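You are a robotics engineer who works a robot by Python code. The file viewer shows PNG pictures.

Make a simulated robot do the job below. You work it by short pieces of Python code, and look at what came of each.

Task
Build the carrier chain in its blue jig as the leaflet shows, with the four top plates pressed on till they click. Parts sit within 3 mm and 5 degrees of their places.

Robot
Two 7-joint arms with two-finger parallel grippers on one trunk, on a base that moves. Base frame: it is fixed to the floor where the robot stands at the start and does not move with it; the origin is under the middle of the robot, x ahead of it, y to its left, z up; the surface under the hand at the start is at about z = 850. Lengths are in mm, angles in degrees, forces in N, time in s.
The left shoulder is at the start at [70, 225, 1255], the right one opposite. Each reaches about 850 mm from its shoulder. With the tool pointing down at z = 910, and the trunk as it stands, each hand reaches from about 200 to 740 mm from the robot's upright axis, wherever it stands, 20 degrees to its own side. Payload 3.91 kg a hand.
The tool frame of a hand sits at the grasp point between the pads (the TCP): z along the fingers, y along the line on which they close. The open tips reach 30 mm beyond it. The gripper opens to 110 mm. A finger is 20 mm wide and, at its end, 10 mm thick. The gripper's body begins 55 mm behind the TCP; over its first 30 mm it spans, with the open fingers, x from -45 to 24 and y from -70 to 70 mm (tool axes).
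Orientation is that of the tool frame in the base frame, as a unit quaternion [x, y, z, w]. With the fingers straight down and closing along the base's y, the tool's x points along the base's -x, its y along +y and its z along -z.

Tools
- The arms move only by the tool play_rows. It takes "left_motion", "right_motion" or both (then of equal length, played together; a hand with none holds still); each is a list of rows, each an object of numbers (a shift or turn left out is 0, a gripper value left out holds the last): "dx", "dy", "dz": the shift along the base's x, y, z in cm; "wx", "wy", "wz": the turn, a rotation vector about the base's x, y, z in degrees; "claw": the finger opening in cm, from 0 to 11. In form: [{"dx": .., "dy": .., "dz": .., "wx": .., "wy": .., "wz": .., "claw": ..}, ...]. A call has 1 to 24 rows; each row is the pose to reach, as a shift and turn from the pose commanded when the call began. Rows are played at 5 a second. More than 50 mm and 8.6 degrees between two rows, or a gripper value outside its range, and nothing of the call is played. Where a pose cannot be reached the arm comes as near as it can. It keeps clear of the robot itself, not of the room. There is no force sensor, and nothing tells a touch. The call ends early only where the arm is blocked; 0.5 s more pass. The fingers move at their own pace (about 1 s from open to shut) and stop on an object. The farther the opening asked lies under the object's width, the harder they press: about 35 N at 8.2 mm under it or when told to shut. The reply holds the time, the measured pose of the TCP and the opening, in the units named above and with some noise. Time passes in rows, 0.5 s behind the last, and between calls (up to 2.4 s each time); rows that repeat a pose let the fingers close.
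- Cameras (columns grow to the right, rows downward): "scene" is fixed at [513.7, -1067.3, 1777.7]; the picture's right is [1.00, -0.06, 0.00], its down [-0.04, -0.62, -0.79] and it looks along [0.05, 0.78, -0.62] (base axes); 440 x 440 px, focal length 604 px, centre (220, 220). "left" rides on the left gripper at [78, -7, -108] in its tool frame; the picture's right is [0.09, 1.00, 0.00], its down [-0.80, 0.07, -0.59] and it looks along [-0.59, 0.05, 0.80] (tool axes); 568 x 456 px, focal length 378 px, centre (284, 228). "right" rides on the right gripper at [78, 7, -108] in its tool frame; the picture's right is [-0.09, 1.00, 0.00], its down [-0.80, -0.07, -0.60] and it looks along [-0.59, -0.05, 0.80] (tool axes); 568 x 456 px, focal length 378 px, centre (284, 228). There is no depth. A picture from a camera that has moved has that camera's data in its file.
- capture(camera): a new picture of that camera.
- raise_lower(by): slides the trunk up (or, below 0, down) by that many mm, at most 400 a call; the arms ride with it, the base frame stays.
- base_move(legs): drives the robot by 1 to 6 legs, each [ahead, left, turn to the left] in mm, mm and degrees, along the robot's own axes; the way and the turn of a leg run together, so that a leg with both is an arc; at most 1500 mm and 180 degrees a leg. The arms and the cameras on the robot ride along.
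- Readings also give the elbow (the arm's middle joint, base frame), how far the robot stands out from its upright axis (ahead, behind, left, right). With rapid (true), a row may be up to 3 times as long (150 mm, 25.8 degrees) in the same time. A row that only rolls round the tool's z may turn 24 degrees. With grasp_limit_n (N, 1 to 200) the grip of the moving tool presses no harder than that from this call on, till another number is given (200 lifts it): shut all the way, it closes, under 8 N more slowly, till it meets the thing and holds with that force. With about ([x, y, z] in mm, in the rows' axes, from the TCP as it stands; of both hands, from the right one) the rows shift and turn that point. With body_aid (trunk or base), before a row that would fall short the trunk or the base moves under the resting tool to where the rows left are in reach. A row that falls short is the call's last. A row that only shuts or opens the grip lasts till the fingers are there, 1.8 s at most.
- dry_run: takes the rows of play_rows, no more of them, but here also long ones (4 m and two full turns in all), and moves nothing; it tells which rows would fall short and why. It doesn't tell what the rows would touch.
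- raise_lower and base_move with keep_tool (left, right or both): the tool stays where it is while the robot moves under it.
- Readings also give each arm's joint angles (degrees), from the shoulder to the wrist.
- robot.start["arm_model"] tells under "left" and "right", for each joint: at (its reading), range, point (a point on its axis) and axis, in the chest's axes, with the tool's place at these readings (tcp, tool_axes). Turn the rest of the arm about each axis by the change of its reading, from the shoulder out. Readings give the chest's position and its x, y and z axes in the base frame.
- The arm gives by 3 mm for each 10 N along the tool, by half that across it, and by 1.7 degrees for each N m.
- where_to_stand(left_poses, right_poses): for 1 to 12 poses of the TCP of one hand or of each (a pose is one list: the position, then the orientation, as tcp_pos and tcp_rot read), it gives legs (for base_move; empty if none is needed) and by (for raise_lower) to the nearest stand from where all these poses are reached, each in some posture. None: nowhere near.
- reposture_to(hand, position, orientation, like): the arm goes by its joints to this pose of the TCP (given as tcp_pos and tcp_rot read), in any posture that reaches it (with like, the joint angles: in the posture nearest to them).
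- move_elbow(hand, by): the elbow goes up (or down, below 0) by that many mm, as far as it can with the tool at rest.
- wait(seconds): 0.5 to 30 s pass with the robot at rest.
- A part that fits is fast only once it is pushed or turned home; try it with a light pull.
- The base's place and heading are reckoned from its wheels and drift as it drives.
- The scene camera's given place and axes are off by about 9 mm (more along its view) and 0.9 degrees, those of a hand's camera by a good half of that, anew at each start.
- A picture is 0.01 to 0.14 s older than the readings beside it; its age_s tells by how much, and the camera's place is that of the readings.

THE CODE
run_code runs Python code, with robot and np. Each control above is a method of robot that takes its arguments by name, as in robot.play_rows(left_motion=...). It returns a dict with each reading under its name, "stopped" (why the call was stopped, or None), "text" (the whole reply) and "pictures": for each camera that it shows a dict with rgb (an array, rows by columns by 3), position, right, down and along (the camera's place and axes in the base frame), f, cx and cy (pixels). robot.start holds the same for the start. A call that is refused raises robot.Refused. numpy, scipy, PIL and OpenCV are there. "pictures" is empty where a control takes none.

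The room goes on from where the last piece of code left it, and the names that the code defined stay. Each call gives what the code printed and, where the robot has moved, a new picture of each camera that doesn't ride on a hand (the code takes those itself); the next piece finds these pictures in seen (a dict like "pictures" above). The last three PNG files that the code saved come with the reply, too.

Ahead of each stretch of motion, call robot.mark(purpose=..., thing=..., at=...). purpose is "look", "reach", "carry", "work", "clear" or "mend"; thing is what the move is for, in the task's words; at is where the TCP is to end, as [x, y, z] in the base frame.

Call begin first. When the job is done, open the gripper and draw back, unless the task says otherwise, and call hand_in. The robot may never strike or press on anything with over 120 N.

Request:
begin()

```text
The code runs in /workdir/runs/start0.
time: 0.0
left_tcp_pos: [459.8, 253.0, 1167.9]
left_tcp_rot: [0.0, 1.0, 0.0, -0.001]
left_gripper_width: 109.7
left_joint angles: [-25.9, 143.0, 36.8, 107.4, -70.9, 42.6, 144.2]
left_elbow: [191.0, 394.2, 1470.2]
right_tcp_pos: [369.3, -70.2, 1066.4]
right_tcp_rot: [-0.001, 1.0, 0.001, 0.0]
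right_gripper_width: 110.0
right_joint angles: [135.1, 23.5, -120.5, 124.8, -58.3, 27.8, -172.0]
right_elbow: [276.2, -327.4, 1447.3]
trunk travel left (down, up): [-750.0, 190.0]
robot x, y, heading: [-1.3, -0.3, 0.1]
stands out: [511.0, 265.0, 477.0, 400.0]
chest position: [5.0, 1.3, 1254.8]
chest axes: [[1.0, 0.0, -0.0036], [0.0, 1.0, -0.0007], [0.0036, 0.0007, 1.0]]
at 0 s; pictures: scene
```

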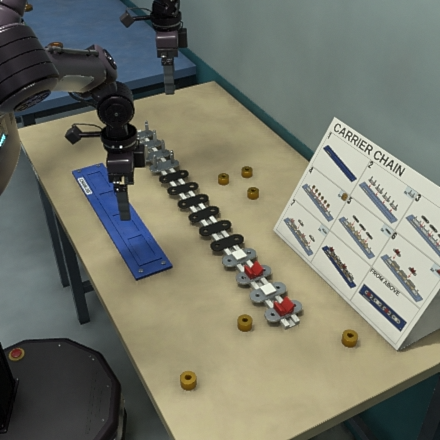

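```python
import numpy as np, json
from PIL import Image
print(robot.start.keys())
print(robot.start["text"])
print(json.dumps(robot.start["arm_model"],default=str))
pics={}
for c in ["scene","left","right"]:
    r=robot.capture(camera=c)
    p=r["pictures"][c]; pics[c]=p
    print(c,{k:v for k,v in p.items() if k!='rgb'})
    im=Image.fromarray(p["rgb"]); im=im.resize((im.width*2,im.height*2),Image.LANCZOS); im.save(f"{c}0.png")
```

```text
dict_keys(['stopped', 'text', 'time', 'left_tcp_pos', 'left_tcp_rot', 'left_gripper_width', 'left_joint angles', 'left_elbow', 'right_tcp_pos', 'right_tcp_rot', 'right_gripper_width', 'right_joint angles', 'right_elbow', 'trunk travel left (down, up)', 'robot x, y, heading', 'stands out', 'chest position', 'chest axes', 'pictures', 'arm_model'])
time: 0.0
left_tcp_pos: [459.8, 253.0, 1167.9]
left_tcp_rot: [0.0, 1.0, 0.0, -0.001]
left_gripper_width: 109.7
left_joint angles: [-25.9, 143.0, 36.8, 107.4, -70.9, 42.6, 144.2]
left_elbow: [191.0, 394.2, 1470.2]
right_tcp_pos: [369.3, -70.2, 1066.4]
right_tcp_rot: [-0.001, 1.0, 0.001, 0.0]
right_gripper_width: 110.0
right_joint angles: [135.1, 23.5, -120.5, 124.8, -58.3, 27.8, -172.0]
right_elbow: [276.2, -327.4, 1447.3]
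trunk travel left (down, up): [-750.0, 190.0]
robot x, y, heading: [-1.3, -0.3, 0.1]
stands out: [511.0, 265.0, 477.0, 400.0]
chest position: [5.0, 1.3, 1254.8]
chest axes: [[1.0, 0.0, -0.0036], [0.0, 1.0, -0.0007], [0.0036, 0.0007, 1.0]]
{"left": {"at": [-25.9, 143.02, 36.8, 107.38, -70.9, 42.58, 144.17], "range": [[-66.0, 170.0], [-23.0, 147.0], [-147.0, 147.0], [2.0, 144.0], [-84.0, 84.0], [-115.0, 115.0], [-172.0, 172.0]], "point": [[65.4, 154.1, 0.5], [65.4, 224.1, 0.6], [96.6, 278.2, 65.4], [186.9, 394.9, 216.2], [408.0, 222.2, 162.4], [449.5, 252.0, 107.4], [449.8, 252.0, 52.4]], "axis": [[0.0, -1.0, -0.0007], [0.9012, 0.0003, -0.4334], [-0.3463, -0.601, -0.7203], [0.331, 0.6402, -0.6933], [-0.5926, -0.4307, -0.6807], [-0.5857, 0.8105, -0.003], [-0.0062, -0.0008, 1.0]], "slides": [false, false, false, false, false, false, false], "tcp": [450.7, 252.1, -82.6], "tool_axes": [[-1.0, -0.0003, -0.0062], [-0.0003, 1.0, 0.0008], [0.0062, 0.0008, -1.0]]}, "right": {"at": [135.09, 23.46, -120.48, 124.76, -58.27, 27.76, -171.97], "range": [[-66.0, 170.0], [-23.0, 147.0], [-147.0, 147.0], [2.0, 144.0], [-84.0, 84.0], [-115.0, 115.0], [-172.0, 172.0]], "point": [[65.4, -155.9, 0.3], [65.4, -225.9, 0.3], [123.5, -261.7, 58.9], [271.0, -329.6, 193.5], [324.6, -77.3, 70.8], [359.6, -72.4, 4.6], [360.0, -72.3, -50.4]], "axis": [[0.0, -1.0, -0.0007], [0.7108, 0.0005, -0.7034], [0.6453, -0.3986, 0.6517], [-0.4704, 0.4648, 0.7501], [0.8733, 0.1232, 0.4714], [-0.1396, 0.9902, -0.0001], [0.0064, 0.0008, -1.0]], "slides": [false, false, false, false, false, false, false], "tcp": [360.8, -72.2, -185.4], "tool_axes": [[-1.0, 0.0, -0.0064], [0.0, 1.0, 0.0008], [0.0064, 0.0008, -1.0]]}}
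scene {'position': array([  513.7, -1067.3,  1777.7]), 'right': array([ 0.998 , -0.0624,  0.    ]), 'down': array([-0.0386, -0.617 , -0.786 ]), 'along': array([ 0.0491,  0.7845, -0.6182]), 'f': 604.4, 'cx': 220.0, 'cy': 220.0, 'age_s': 0.085}
left {'position': array([ 381.2,  246.3, 1277.1]), 'right': array([-8.790e-02,  9.961e-01,  6.000e-04]), 'down': array([0.8014, 0.0703, 0.5939]), 'along': array([ 0.5916,  0.0526, -0.8045]), 'f': 378.2, 'cx': 284.0, 'cy': 228.0, 'age_s': 0.045}
right {'position': array([ 291.2,  -64.1, 1175.2]), 'right': array([ 8.750e-02,  9.961e-01, -1.000e-04]), 'down': array([ 0.8014, -0.0704,  0.5939]), 'along': array([ 0.5916, -0.0521, -0.8045]), 'f': 378.2, 'cx': 284.0, 'cy': 228.0, 'age_s': 0.03}
at 0 s; pictures: scene0.png, left0.png, right0.png
```

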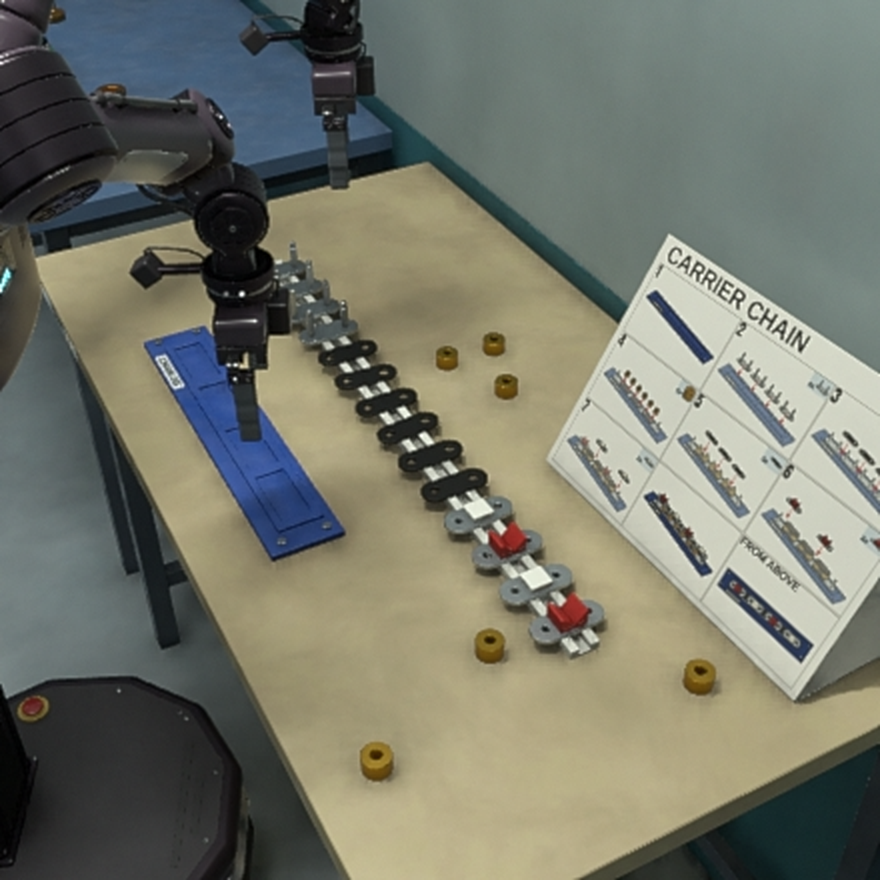

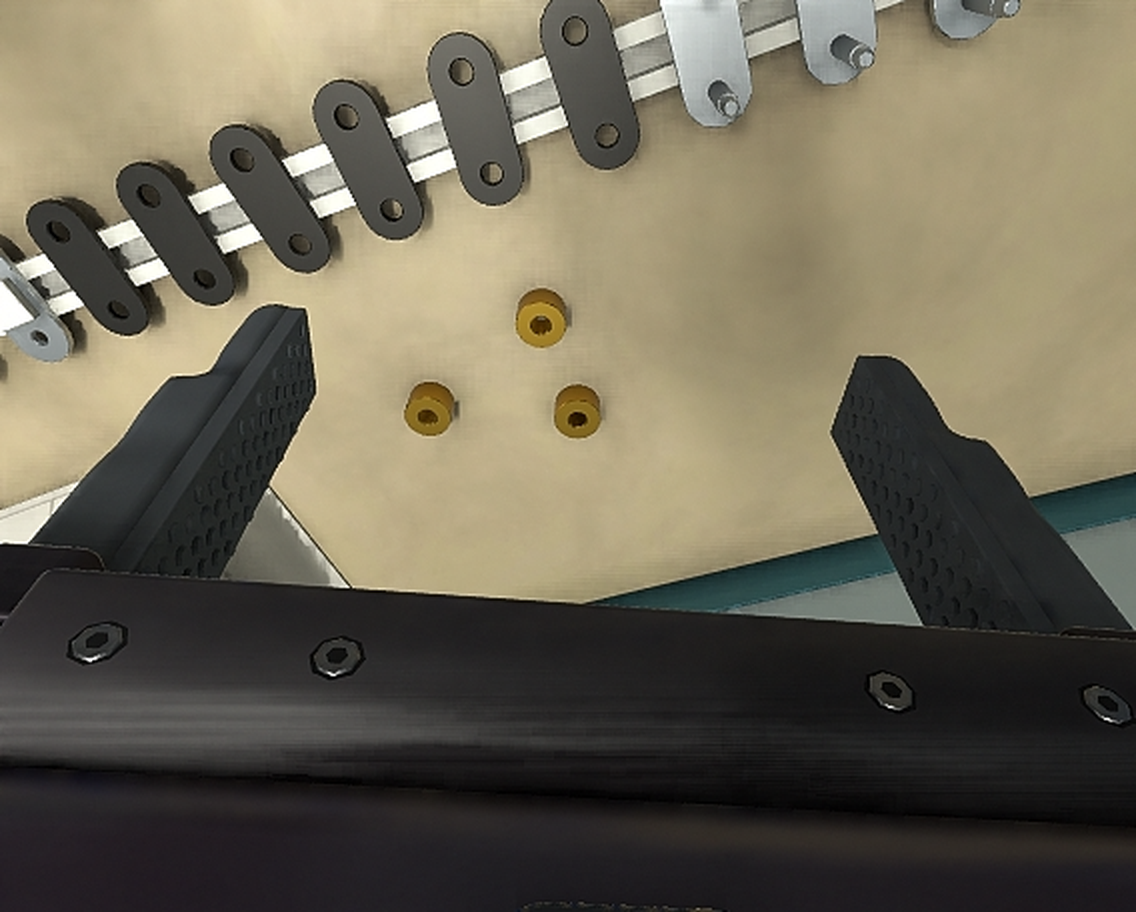

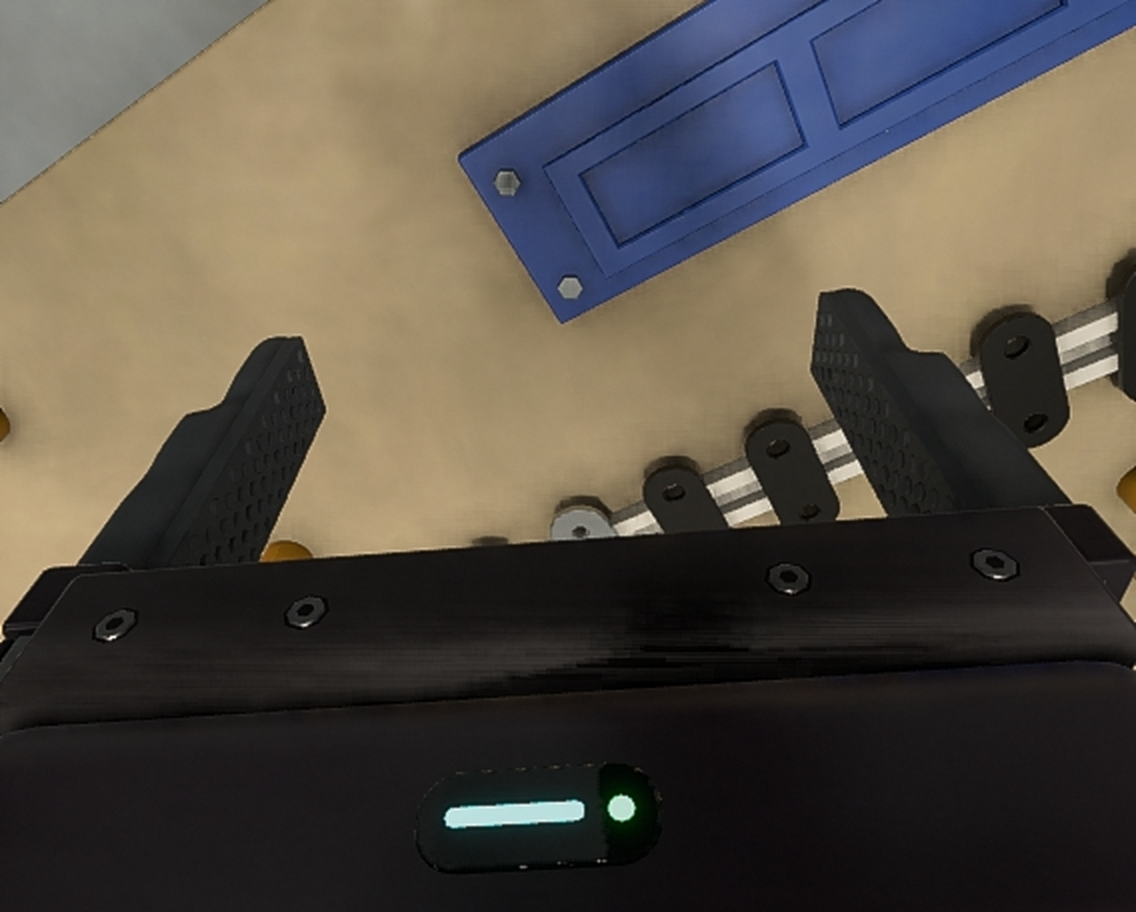

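```python
import cv2
def avg(c,n=8):
    acc=None
    for i in range(n):
        p=robot.capture(camera=c)["pictures"][c]
        a=p["rgb"].astype(float)
        acc=a if acc is None else acc+a
    q=dict(p); q["rgb"]=acc/n
    return q
def crop(p,x0,y0,x1,y1,s,name,gamma=1.0):
    a=np.clip(p["rgb"],0,255).astype(np.float32)[y0:y1,x0:x1]
    a=cv2.resize(a,None,fx=s,fy=s,interpolation=cv2.INTER_CUBIC)
    a=255*(np.clip(a,0,255)/255)**gamma
    Image.fromarray(a.astype(np.uint8)).save(name)
S0=avg("scene",12)
crop(S0,270,110,440,360,5,"a.png")
crop(S0,170,200,370,400,5,"b.png")
crop(S0,60,110,270,290,5,"c.png")
```

```text
at 0 s; pictures: a.png, b.png, c.png
```

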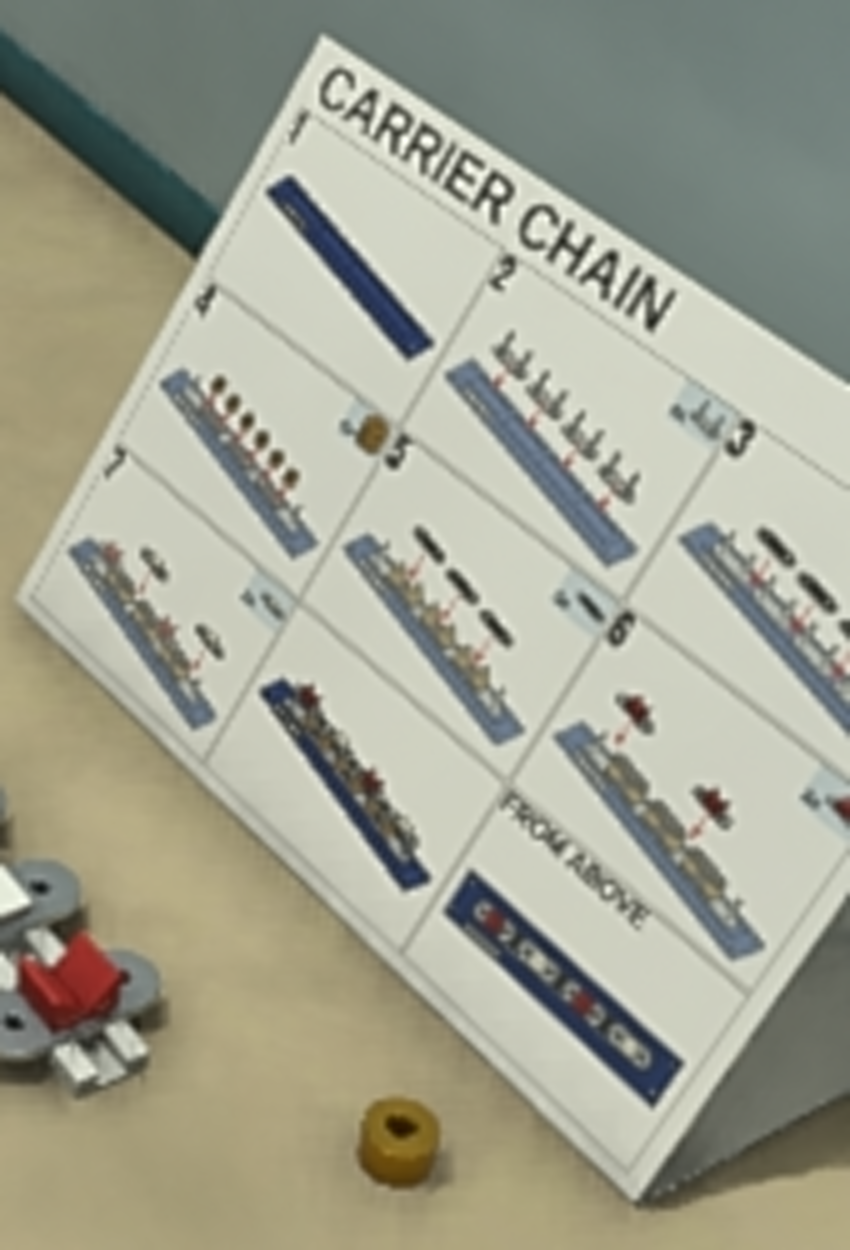

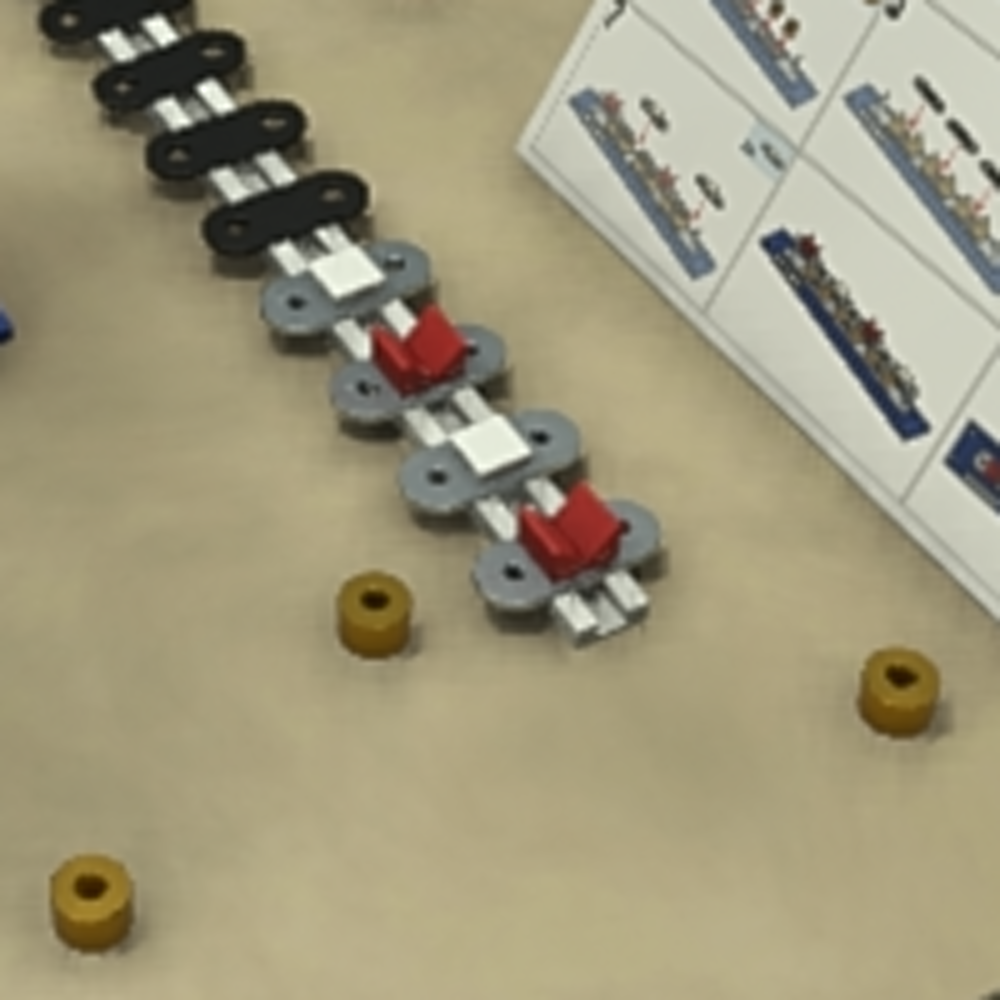

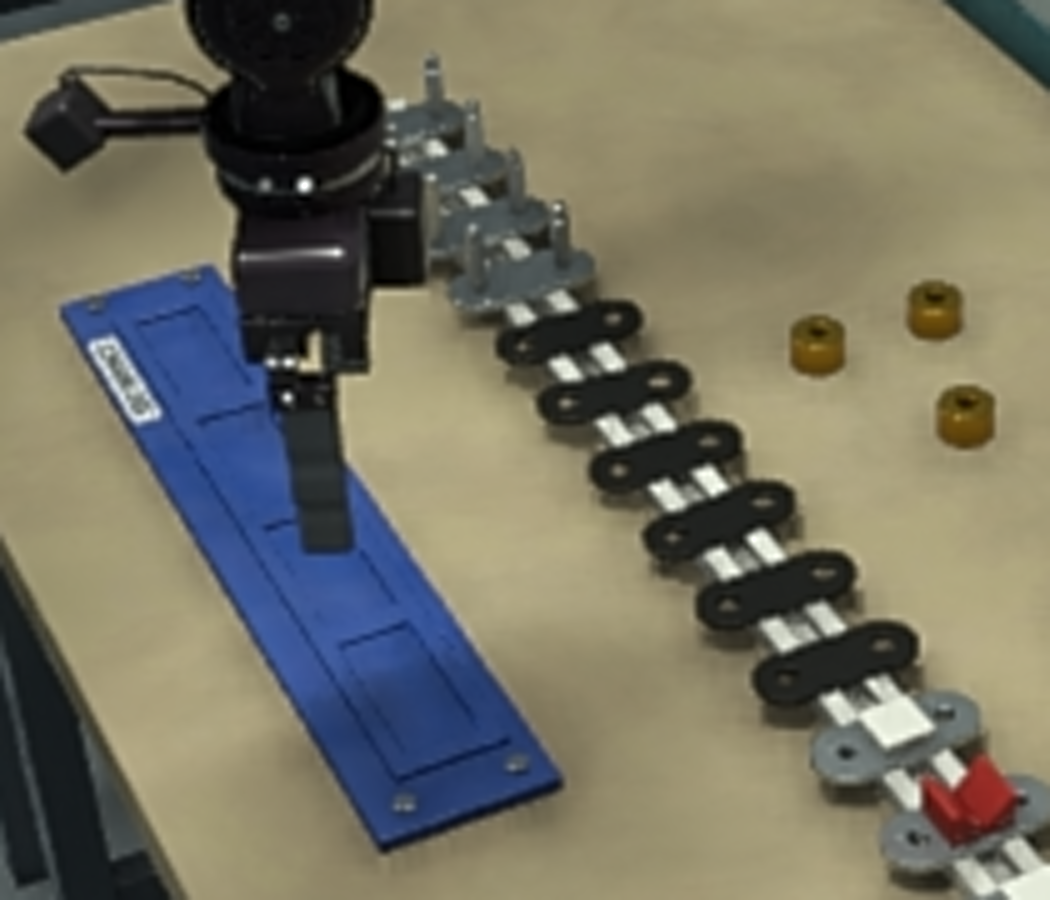

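```python
from scipy.spatial.transform import Rotation as Rot
def ray(p,u,v):
    d=np.array(p["along"])+np.array(p["right"])*(u-p["cx"])/p["f"]+np.array(p["down"])*(v-p["cy"])/p["f"]
    return d/np.linalg.norm(d)
def onz(p,u,v,z):
    d=ray(p,u,v); o=np.array(p["position"]); return o+d*(z-o[2])/d[2]
def proj(p,X):
    X=np.asarray(X,float)-np.array(p["position"])
    z=X@np.array(p["along"])
    return np.stack([p["cx"]+p["f"]*(X@np.array(p["right"]))/z,p["cy"]+p["f"]*(X@np.array(p["down"]))/z],-1)
def tri(obs):
    A=np.zeros((3,3));b=np.zeros(3)
    for p,u,v in obs:
        d=ray(p,u,v);M=np.eye(3)-np.outer(d,d);A+=M;b+=M@np.array(p["position"])
    X=np.linalg.solve(A,b)
    return X,[np.round(proj(p,X)-[u,v],1) for p,u,v in obs]
L0=avg("left",6);R0=avg("right",6)
def ortho(p,x0,x1,y0,y1,z,s,name=None,grid=50):
    # picture: up = +x, left = +y
    xs=np.arange(x1,x0,-1/s);ys=np.arange(y1,y0,-1/s)
    Y,X=np.meshgrid(ys,xs)
    uv=proj(p,np.stack([X,Y,np.full_like(X,z)],-1)).astype(np.float32)-0.5
    a=cv2.remap(np.clip(p["rgb"],0,255).astype(np.float32),uv[...,0],uv[...,1],cv2.INTER_CUBIC)
    a=np.clip(a,0,255).astype(np.uint8).copy()
    if grid:
        for x in np.arange(np.ceil(x0/grid)*grid,x1,grid):
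            r=int((x1-x)*s);cv2.line(a,(0,r),(12,r),(255,0,0),1);cv2.putText(a,str(int(x)),(14,r+4),0,0.4,(255,0,0),1)
            for y in np.arange(np.ceil(y0/grid)*grid,y1,grid):
                cv2.circle(a,(int((y1-y)*s),r),1,(255,0,0),-1)
        for y in np.arange(np.ceil(y0/grid)*grid,y1,grid):
            c=int((y1-y)*s);cv2.line(a,(c,0),(c,12),(255,0,0),1);cv2.putText(a,str(int(y)),(c-12,24),0,0.4,(255,0,0),1)
    if name: Image.fromarray(a).save(name)
    return a
ortho(S0,200,950,-550,550,855,1.2,"a.png")
ortho(L0,200,950,-550,550,855,1.2,"b.png")
ortho(R0,200,950,-550,550,855,1.2,"c.png")
print(tri([(S0,223.5,176.5),(L0,270.5,162.5)]))
print(tri([(S0,246.7,169.5),(L0,288.7,209.5)]))
print(tri([(S0,253.2,190.7),(L0,214.2,208)]))
```

```text
(array([595.31464027, 251.28851258, 876.77705835]), [array([-3.8,  2.4]), array([ 1.6, 10.1])])
(array([660.39098746, 279.63494393, 875.91746475]), [array([-3.5,  2.8]), array([1.8, 9.1])])
(array([667.41768417, 183.45819715, 874.64264759]), [array([-3.8,  2.8]), array([1.9, 9.1])])
at 0 s; pictures: a.png, b.png, c.png
```

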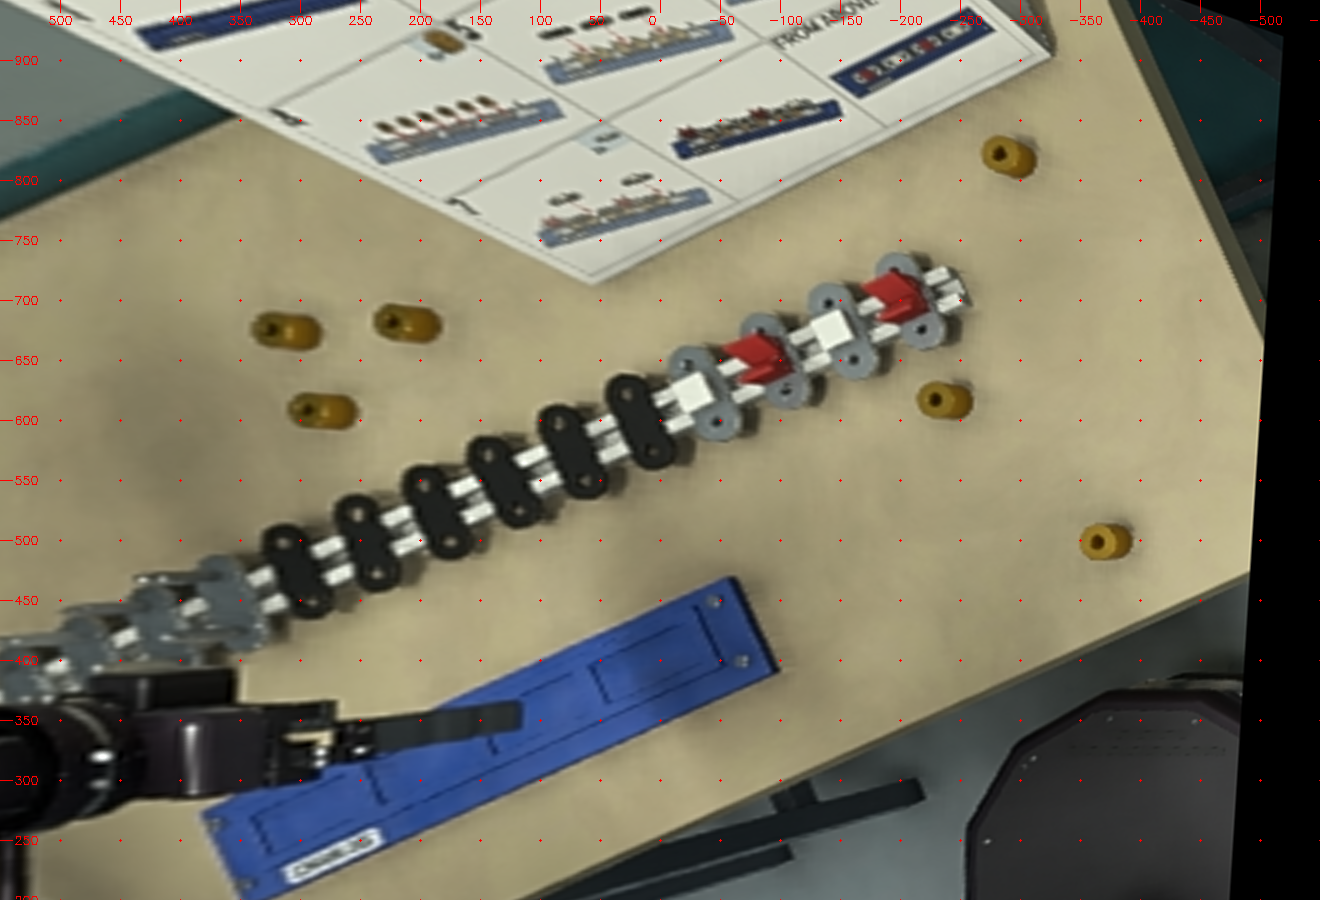

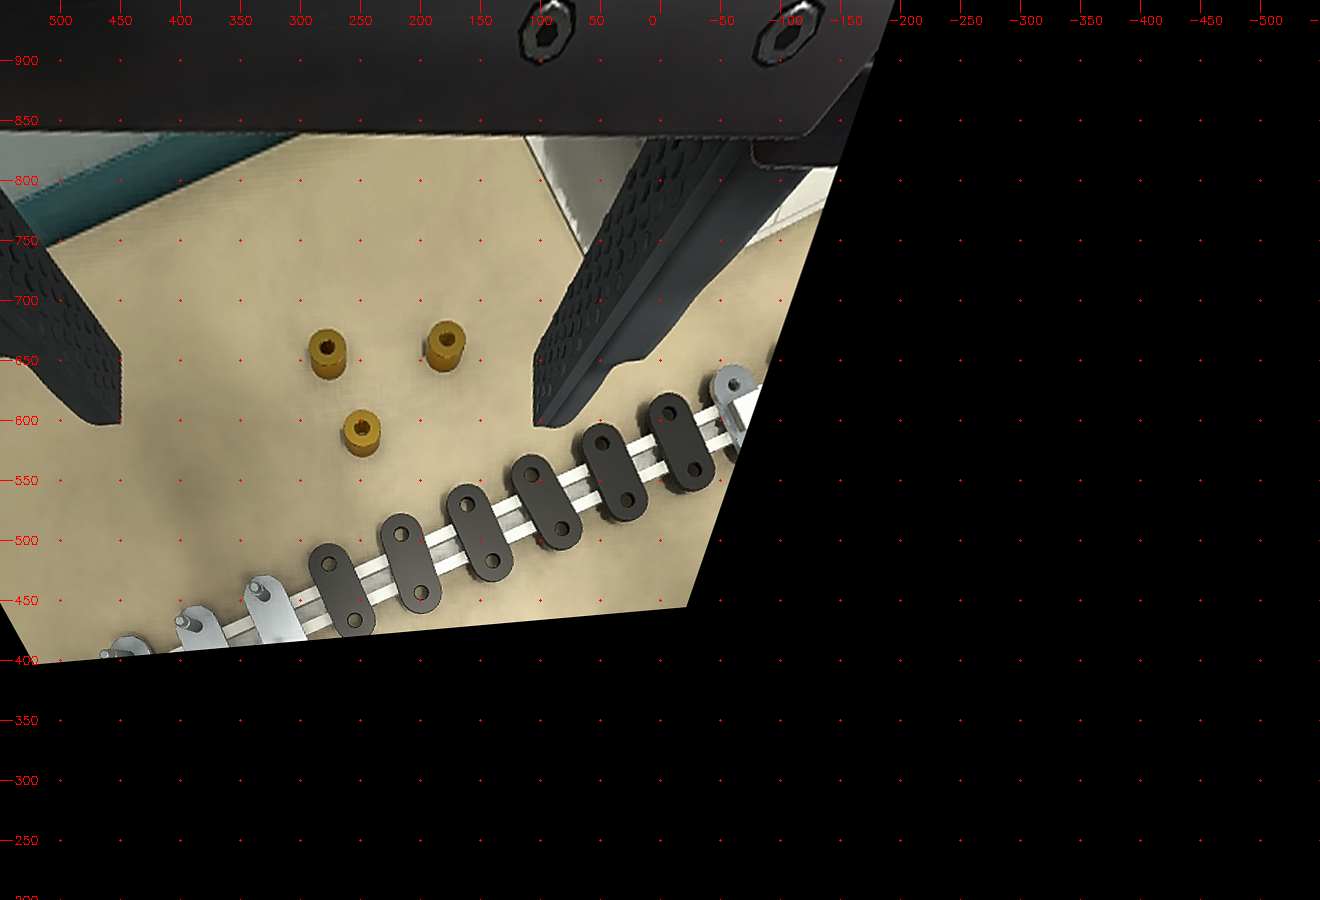

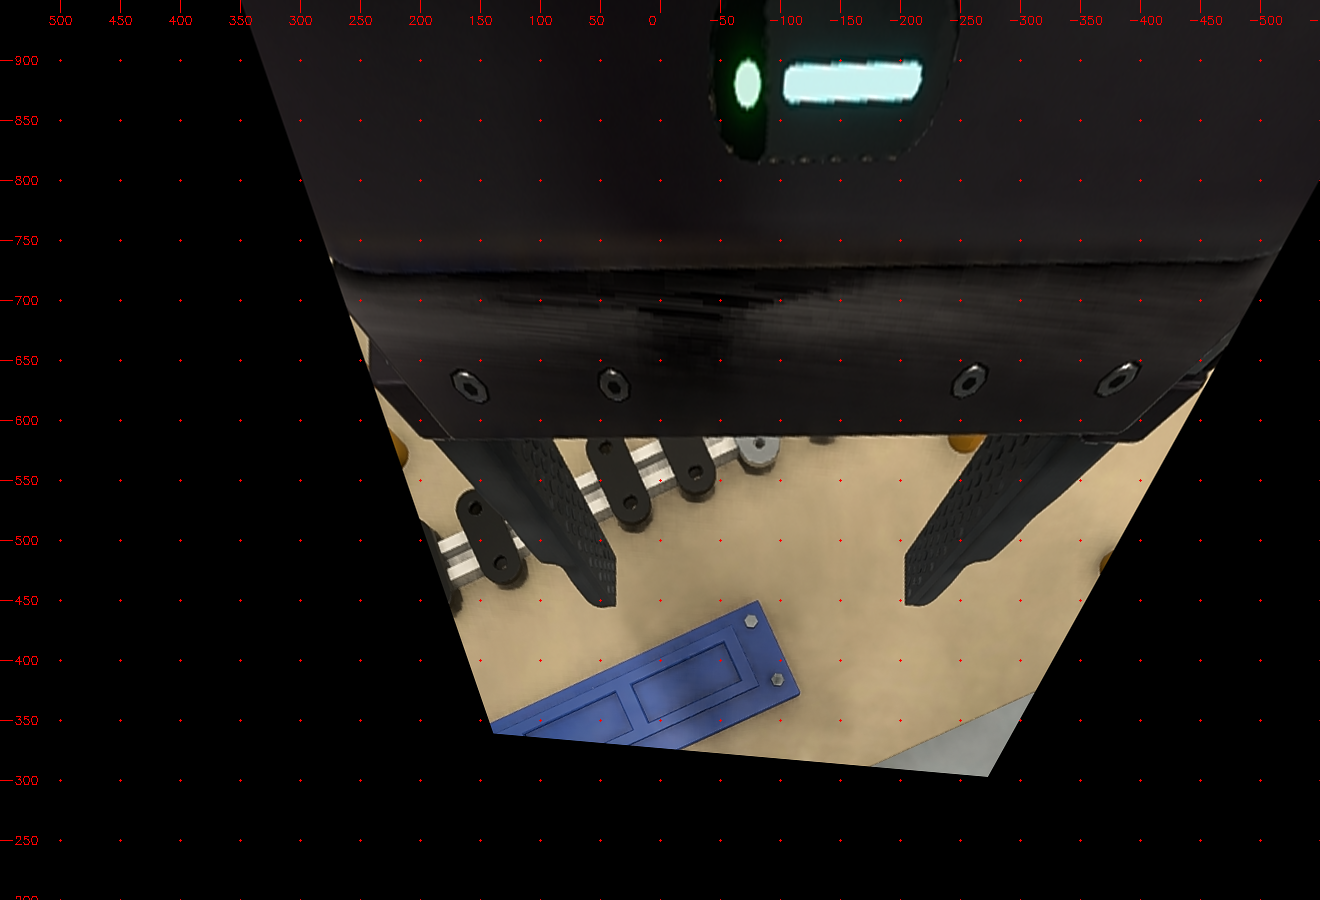

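```python
crop(L0,240,0,520,110,5,"a.png",0.8)
crop(L0,0,30,240,200,5,"b.png",0.7)
crop(R0,220,0,568,280,4,"c.png",0.7)
```

```text
at 0 s; pictures: a.png, b.png, c.png
```

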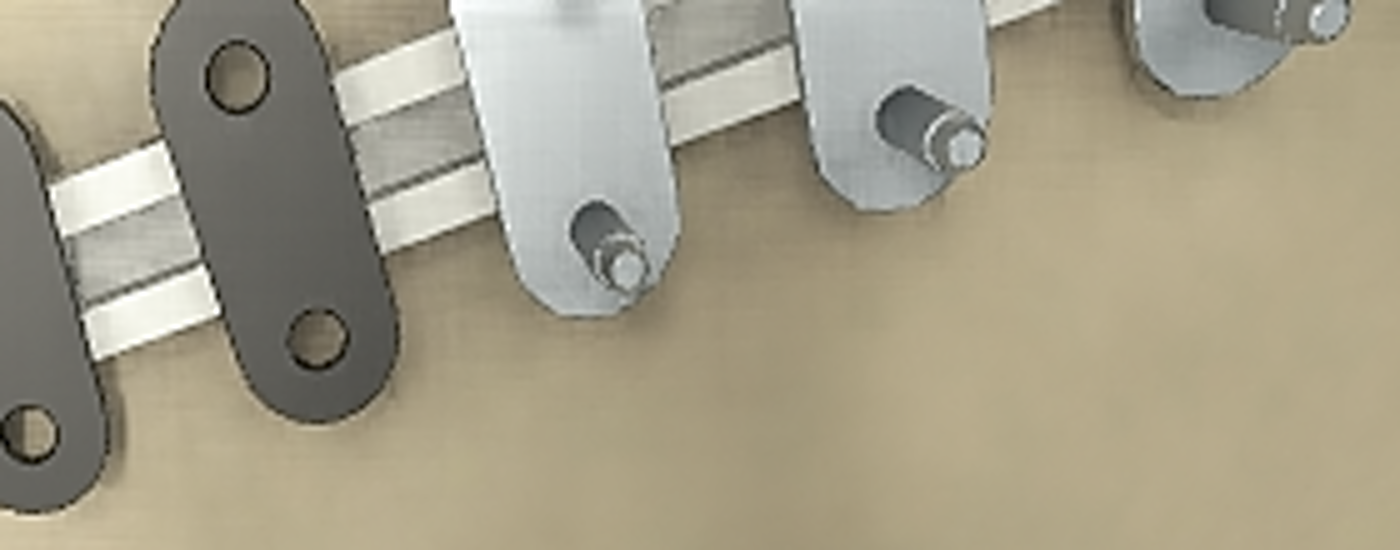

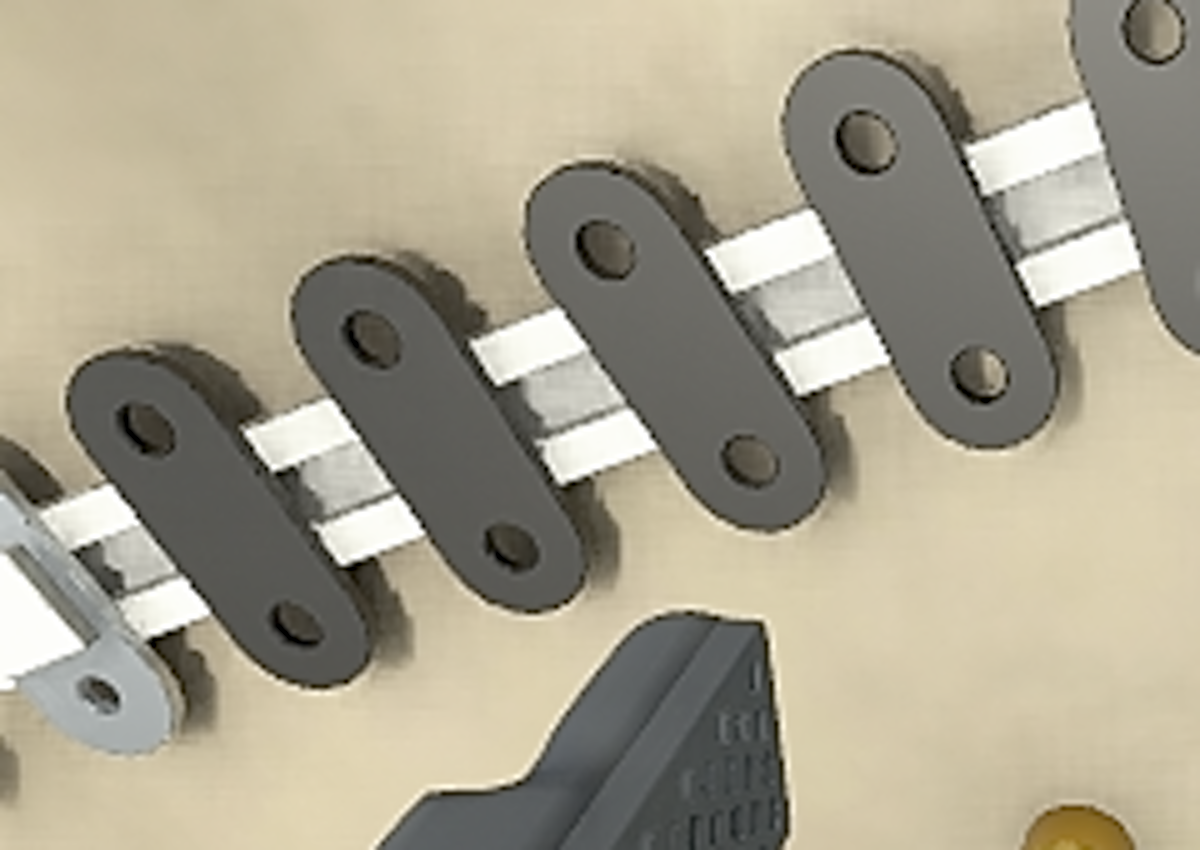

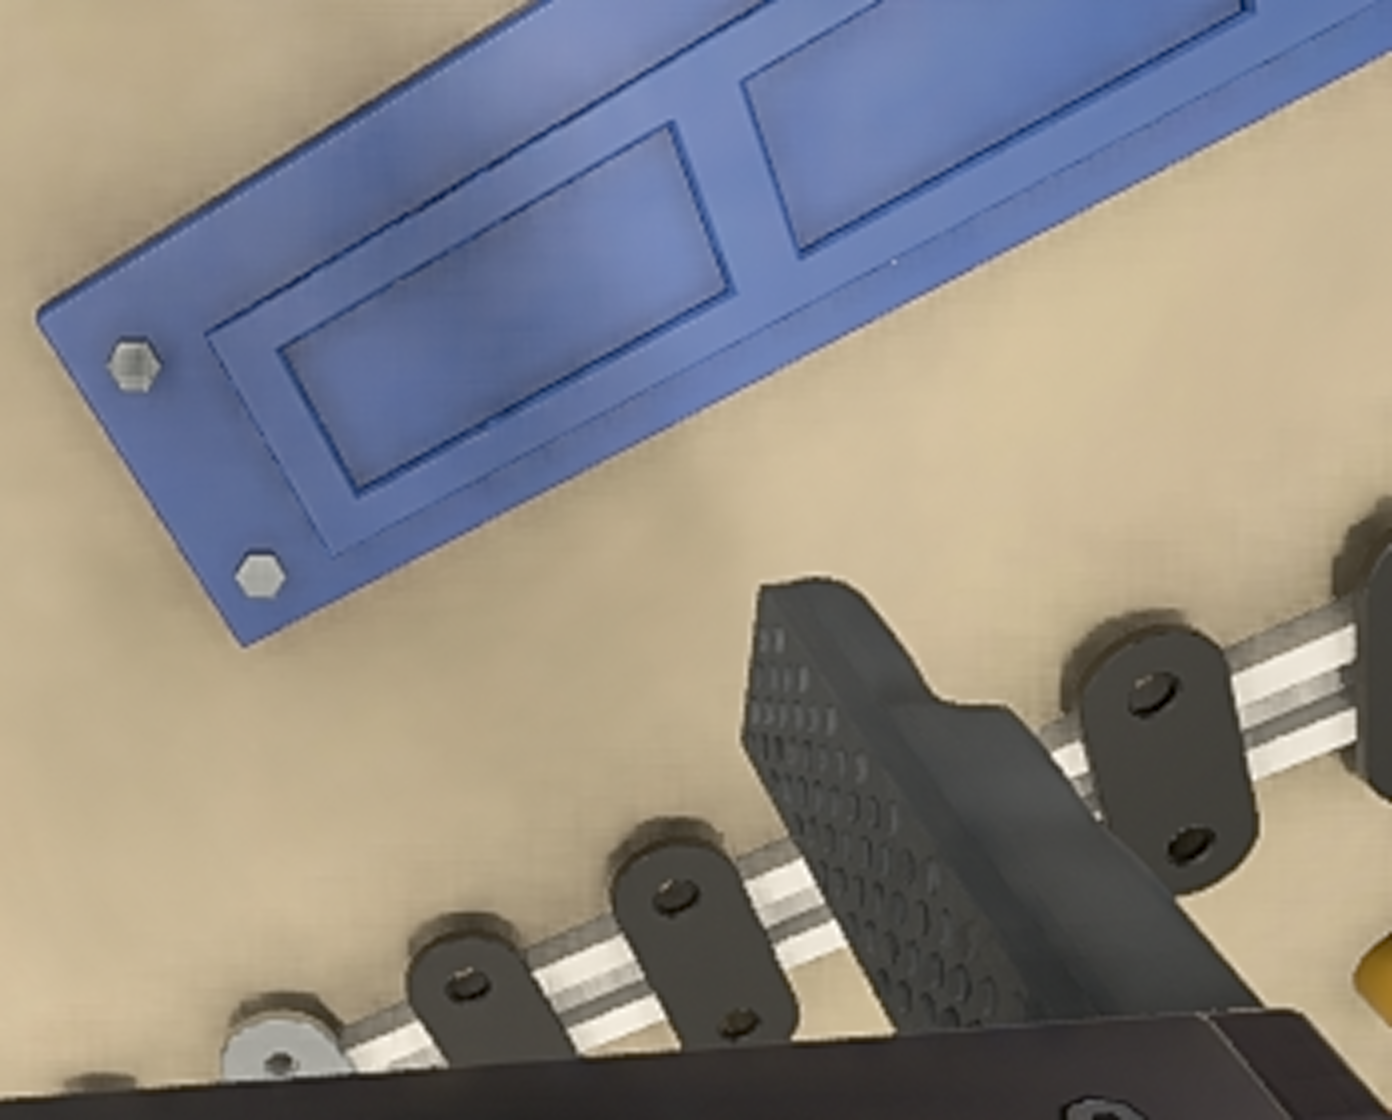

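```python
rs=[robot.capture(camera="left") for i in range(20)]
print(rs[0].keys()); print(rs[0]["text"])
for k in ["left_tcp_pos","left_tcp_rot","left_gripper_width","left_joint angles","right_tcp_pos"]:
    if k in rs[0]:
        a=np.array([r[k] for r in rs]);print(k,a.mean(0),a.std(0))
for k in ["position","right","down","along"]:
    a=np.array([r["pictures"]["left"][k] for r in rs]);print(k,a.mean(0),a.std(0))
a=np.array([r["pictures"]["left"]["rgb"] for r in rs]).astype(float);print(a.std(0).mean())
src=np.float32([[270+322/5,110+33/5],[270+15/5,110+600/5],[270+640/5,110+1205/5],[270+748/5,110+992/5]])
# use panel grid corners
src=np.float32([[270+310/5,110+112/5],[270+32/5,110+596/5],[270+628/5,110+1172/5],[270+748/5,110+992/5]])-0.5
dst=np.float32([[40,110],[40,110+3*290],[40+3*440,110+3*290],[40+3*440,110+2*290]])
H=cv2.getPerspectiveTransform(src,dst)
w=cv2.warpPerspective(S0["rgb"].astype(np.float32),H,(1400,1020),flags=cv2.INTER_LANCZOS4)
Image.fromarray(np.clip(w,0,255).astype(np.uint8)).save("a.png")
print("base corner",onz(S0,122,390,300),onz(S0,100,350,300),"leg",onz(S0,83,322,0),onz(S0,64,286,0))
```

```text
dict_keys(['stopped', 'text', 'taken', 'pictures'])
taken
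position [ 381.2  246.3 1277.1] [1.13686838e-13 8.52651283e-14 2.27373675e-13]
right [-8.790e-02  9.961e-01  6.000e-04] [2.77555756e-17 1.11022302e-16 0.00000000e+00]
down [0.8014 0.0703 0.5939] [4.44089210e-16 1.38777878e-17 1.11022302e-16]
along [ 0.5916  0.0526 -0.8045] [1.11022302e-16 6.93889390e-18 3.33066907e-16]
5.401622931975999
base corner [296.1205802   26.21122781 300.        ] [218.35272022 179.37461588 300.        ] leg [7.89344152e+01 5.77034996e+02 2.27373675e-13] [-2.33897612e+01  7.84129441e+02  2.27373675e-13]
at 0 s; pictures: a.png
```

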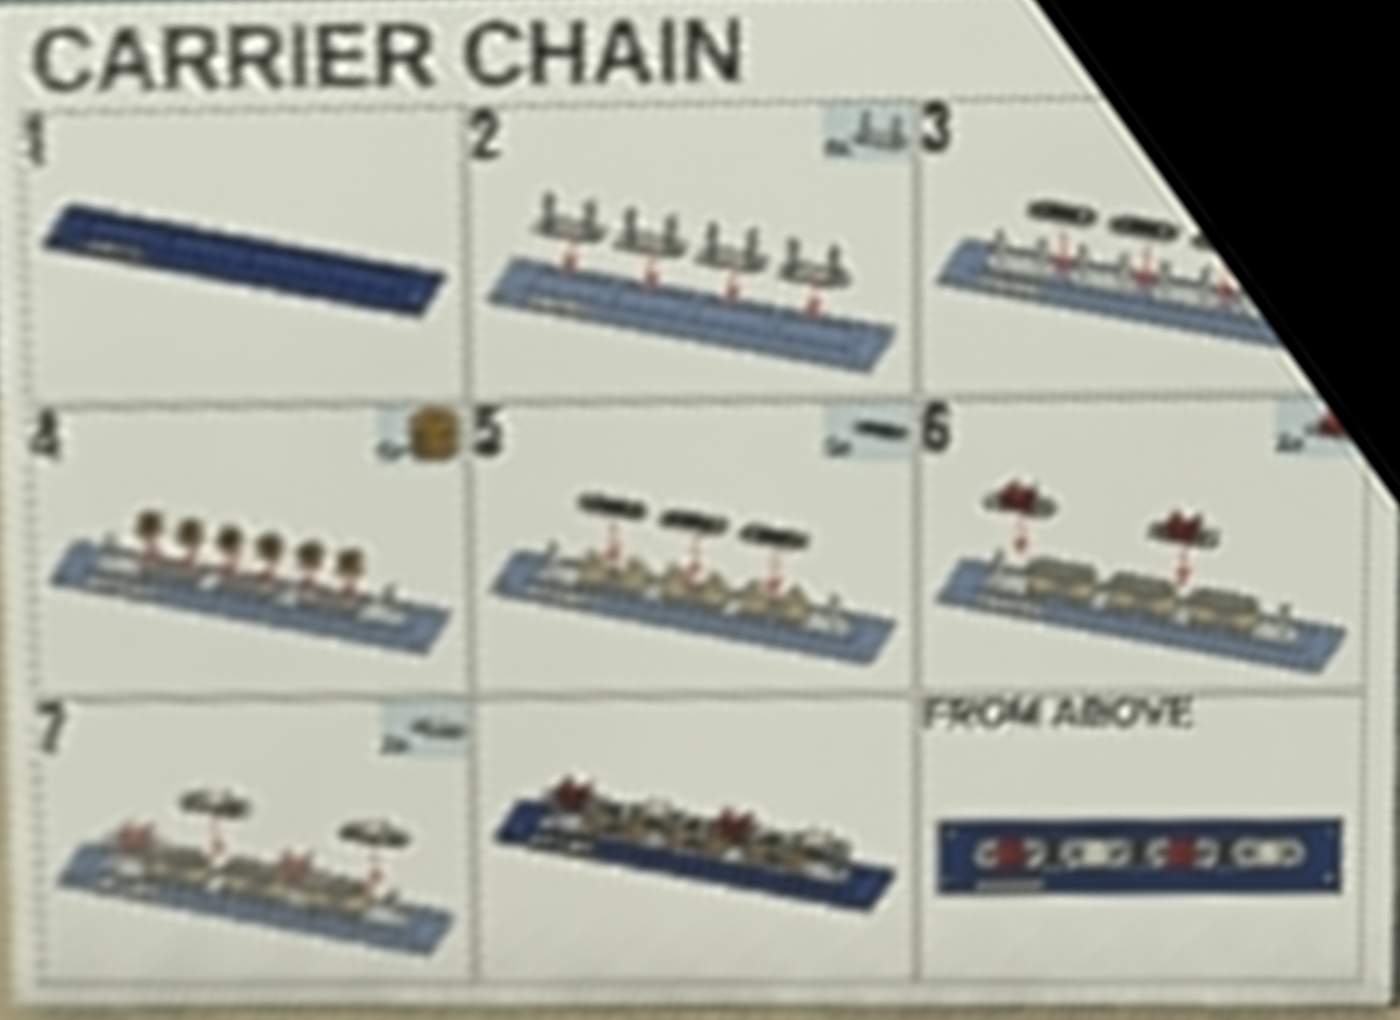

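```python
L0=avg("left",16);R0=avg("right",16)
Rd=np.diag([-1.,1,-1])
def camR(p): 
    M=np.array([p["right"],p["down"],p["along"]],float).T
    U,_,Vt=np.linalg.svd(M);return U@Vt
for h,p in (("left",L0),("right",R0)):
    Rt=Rot.from_quat(robot.start[h+"_tcp_rot"]).as_matrix();t=np.array(robot.start[h+"_tcp_pos"])
    print(h,Rt.T@(p["position"]-t));print((Rt.T@camR(p)).T)
    for y in(-55,55):
        for x in (10,-10):
            print(x,y,proj(p,t+Rt@np.array([x,y,30.])))
def crops(lst,name,s=8,gamma=0.6,grid=10):
    out=[]
    for p,x0,y0,x1,y1 in lst:
        a=np.clip(p["rgb"],0,255).astype(np.float32)[y0:y1,x0:x1]
        a=cv2.resize(a,None,fx=s,fy=s,interpolation=cv2.INTER_CUBIC)
        a=(255*(np.clip(a,0,255)/255)**gamma).astype(np.uint8).copy()
        if grid:
            for x in range(-(-x0//grid)*grid,x1,grid):
                cv2.line(a,((x-x0)*s,0),((x-x0)*s,8),(255,0,0),1);cv2.putText(a,str(x),((x-x0)*s-10,20),0,0.35,(255,0,0),1)
                for y in range(-(-y0//grid)*grid,y1,grid): cv2.circle(a,((x-x0)*s,(y-y0)*s),1,(255,0,0),-1)
            for y in range(-(-y0//grid)*grid,y1,grid):
                cv2.putText(a,str(y),(0,(y-y0)*s+4),0,0.35,(255,0,0),1)
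        out.append(a)
    Hh=max(a.shape[0] for a in out)
    out=[np.pad(a,((0,Hh-a.shape[0]),(0,4),(0,0))) for a in out]
    Image.fromarray(np.hstack(out)).save(name)
crops([(L0,90,140,170,260),(L0,405,165,485,285)],"a.png")
crops([(R0,90,155,170,275),(R0,395,135,475,255)],"b.png")
```

```text
left [  78.81824258   -6.7        -109.04258176]
[[ 8.78526683e-02  9.96133396e-01 -4.06400950e-04]
 [-8.00243438e-01  7.03334463e-02 -5.95536436e-01]
 [-5.93205149e-01  5.26446846e-02  8.03328195e-01]]
10 -55 [147.27370467 149.50822327]
-10 -55 [153.18847412 192.66158741]
10 55 [418.39451587 171.19985253]
-10 55 [404.91610323 211.32843619]
right [  78.08742623    6.47377485 -108.78742623]
[[-0.08953794  0.99598121  0.0020943 ]
 [-0.80130037 -0.07078712 -0.59405967]
 [-0.59152402 -0.05486904  0.80441825]]
10 -55 [150.43945371 170.67705315]
-10 -55 [163.94447242 211.00112471]
10 55 [422.64092144 148.61892979]
-10 55 [416.66134073 192.07454511]
at 0 s; pictures: a.png, b.png
```

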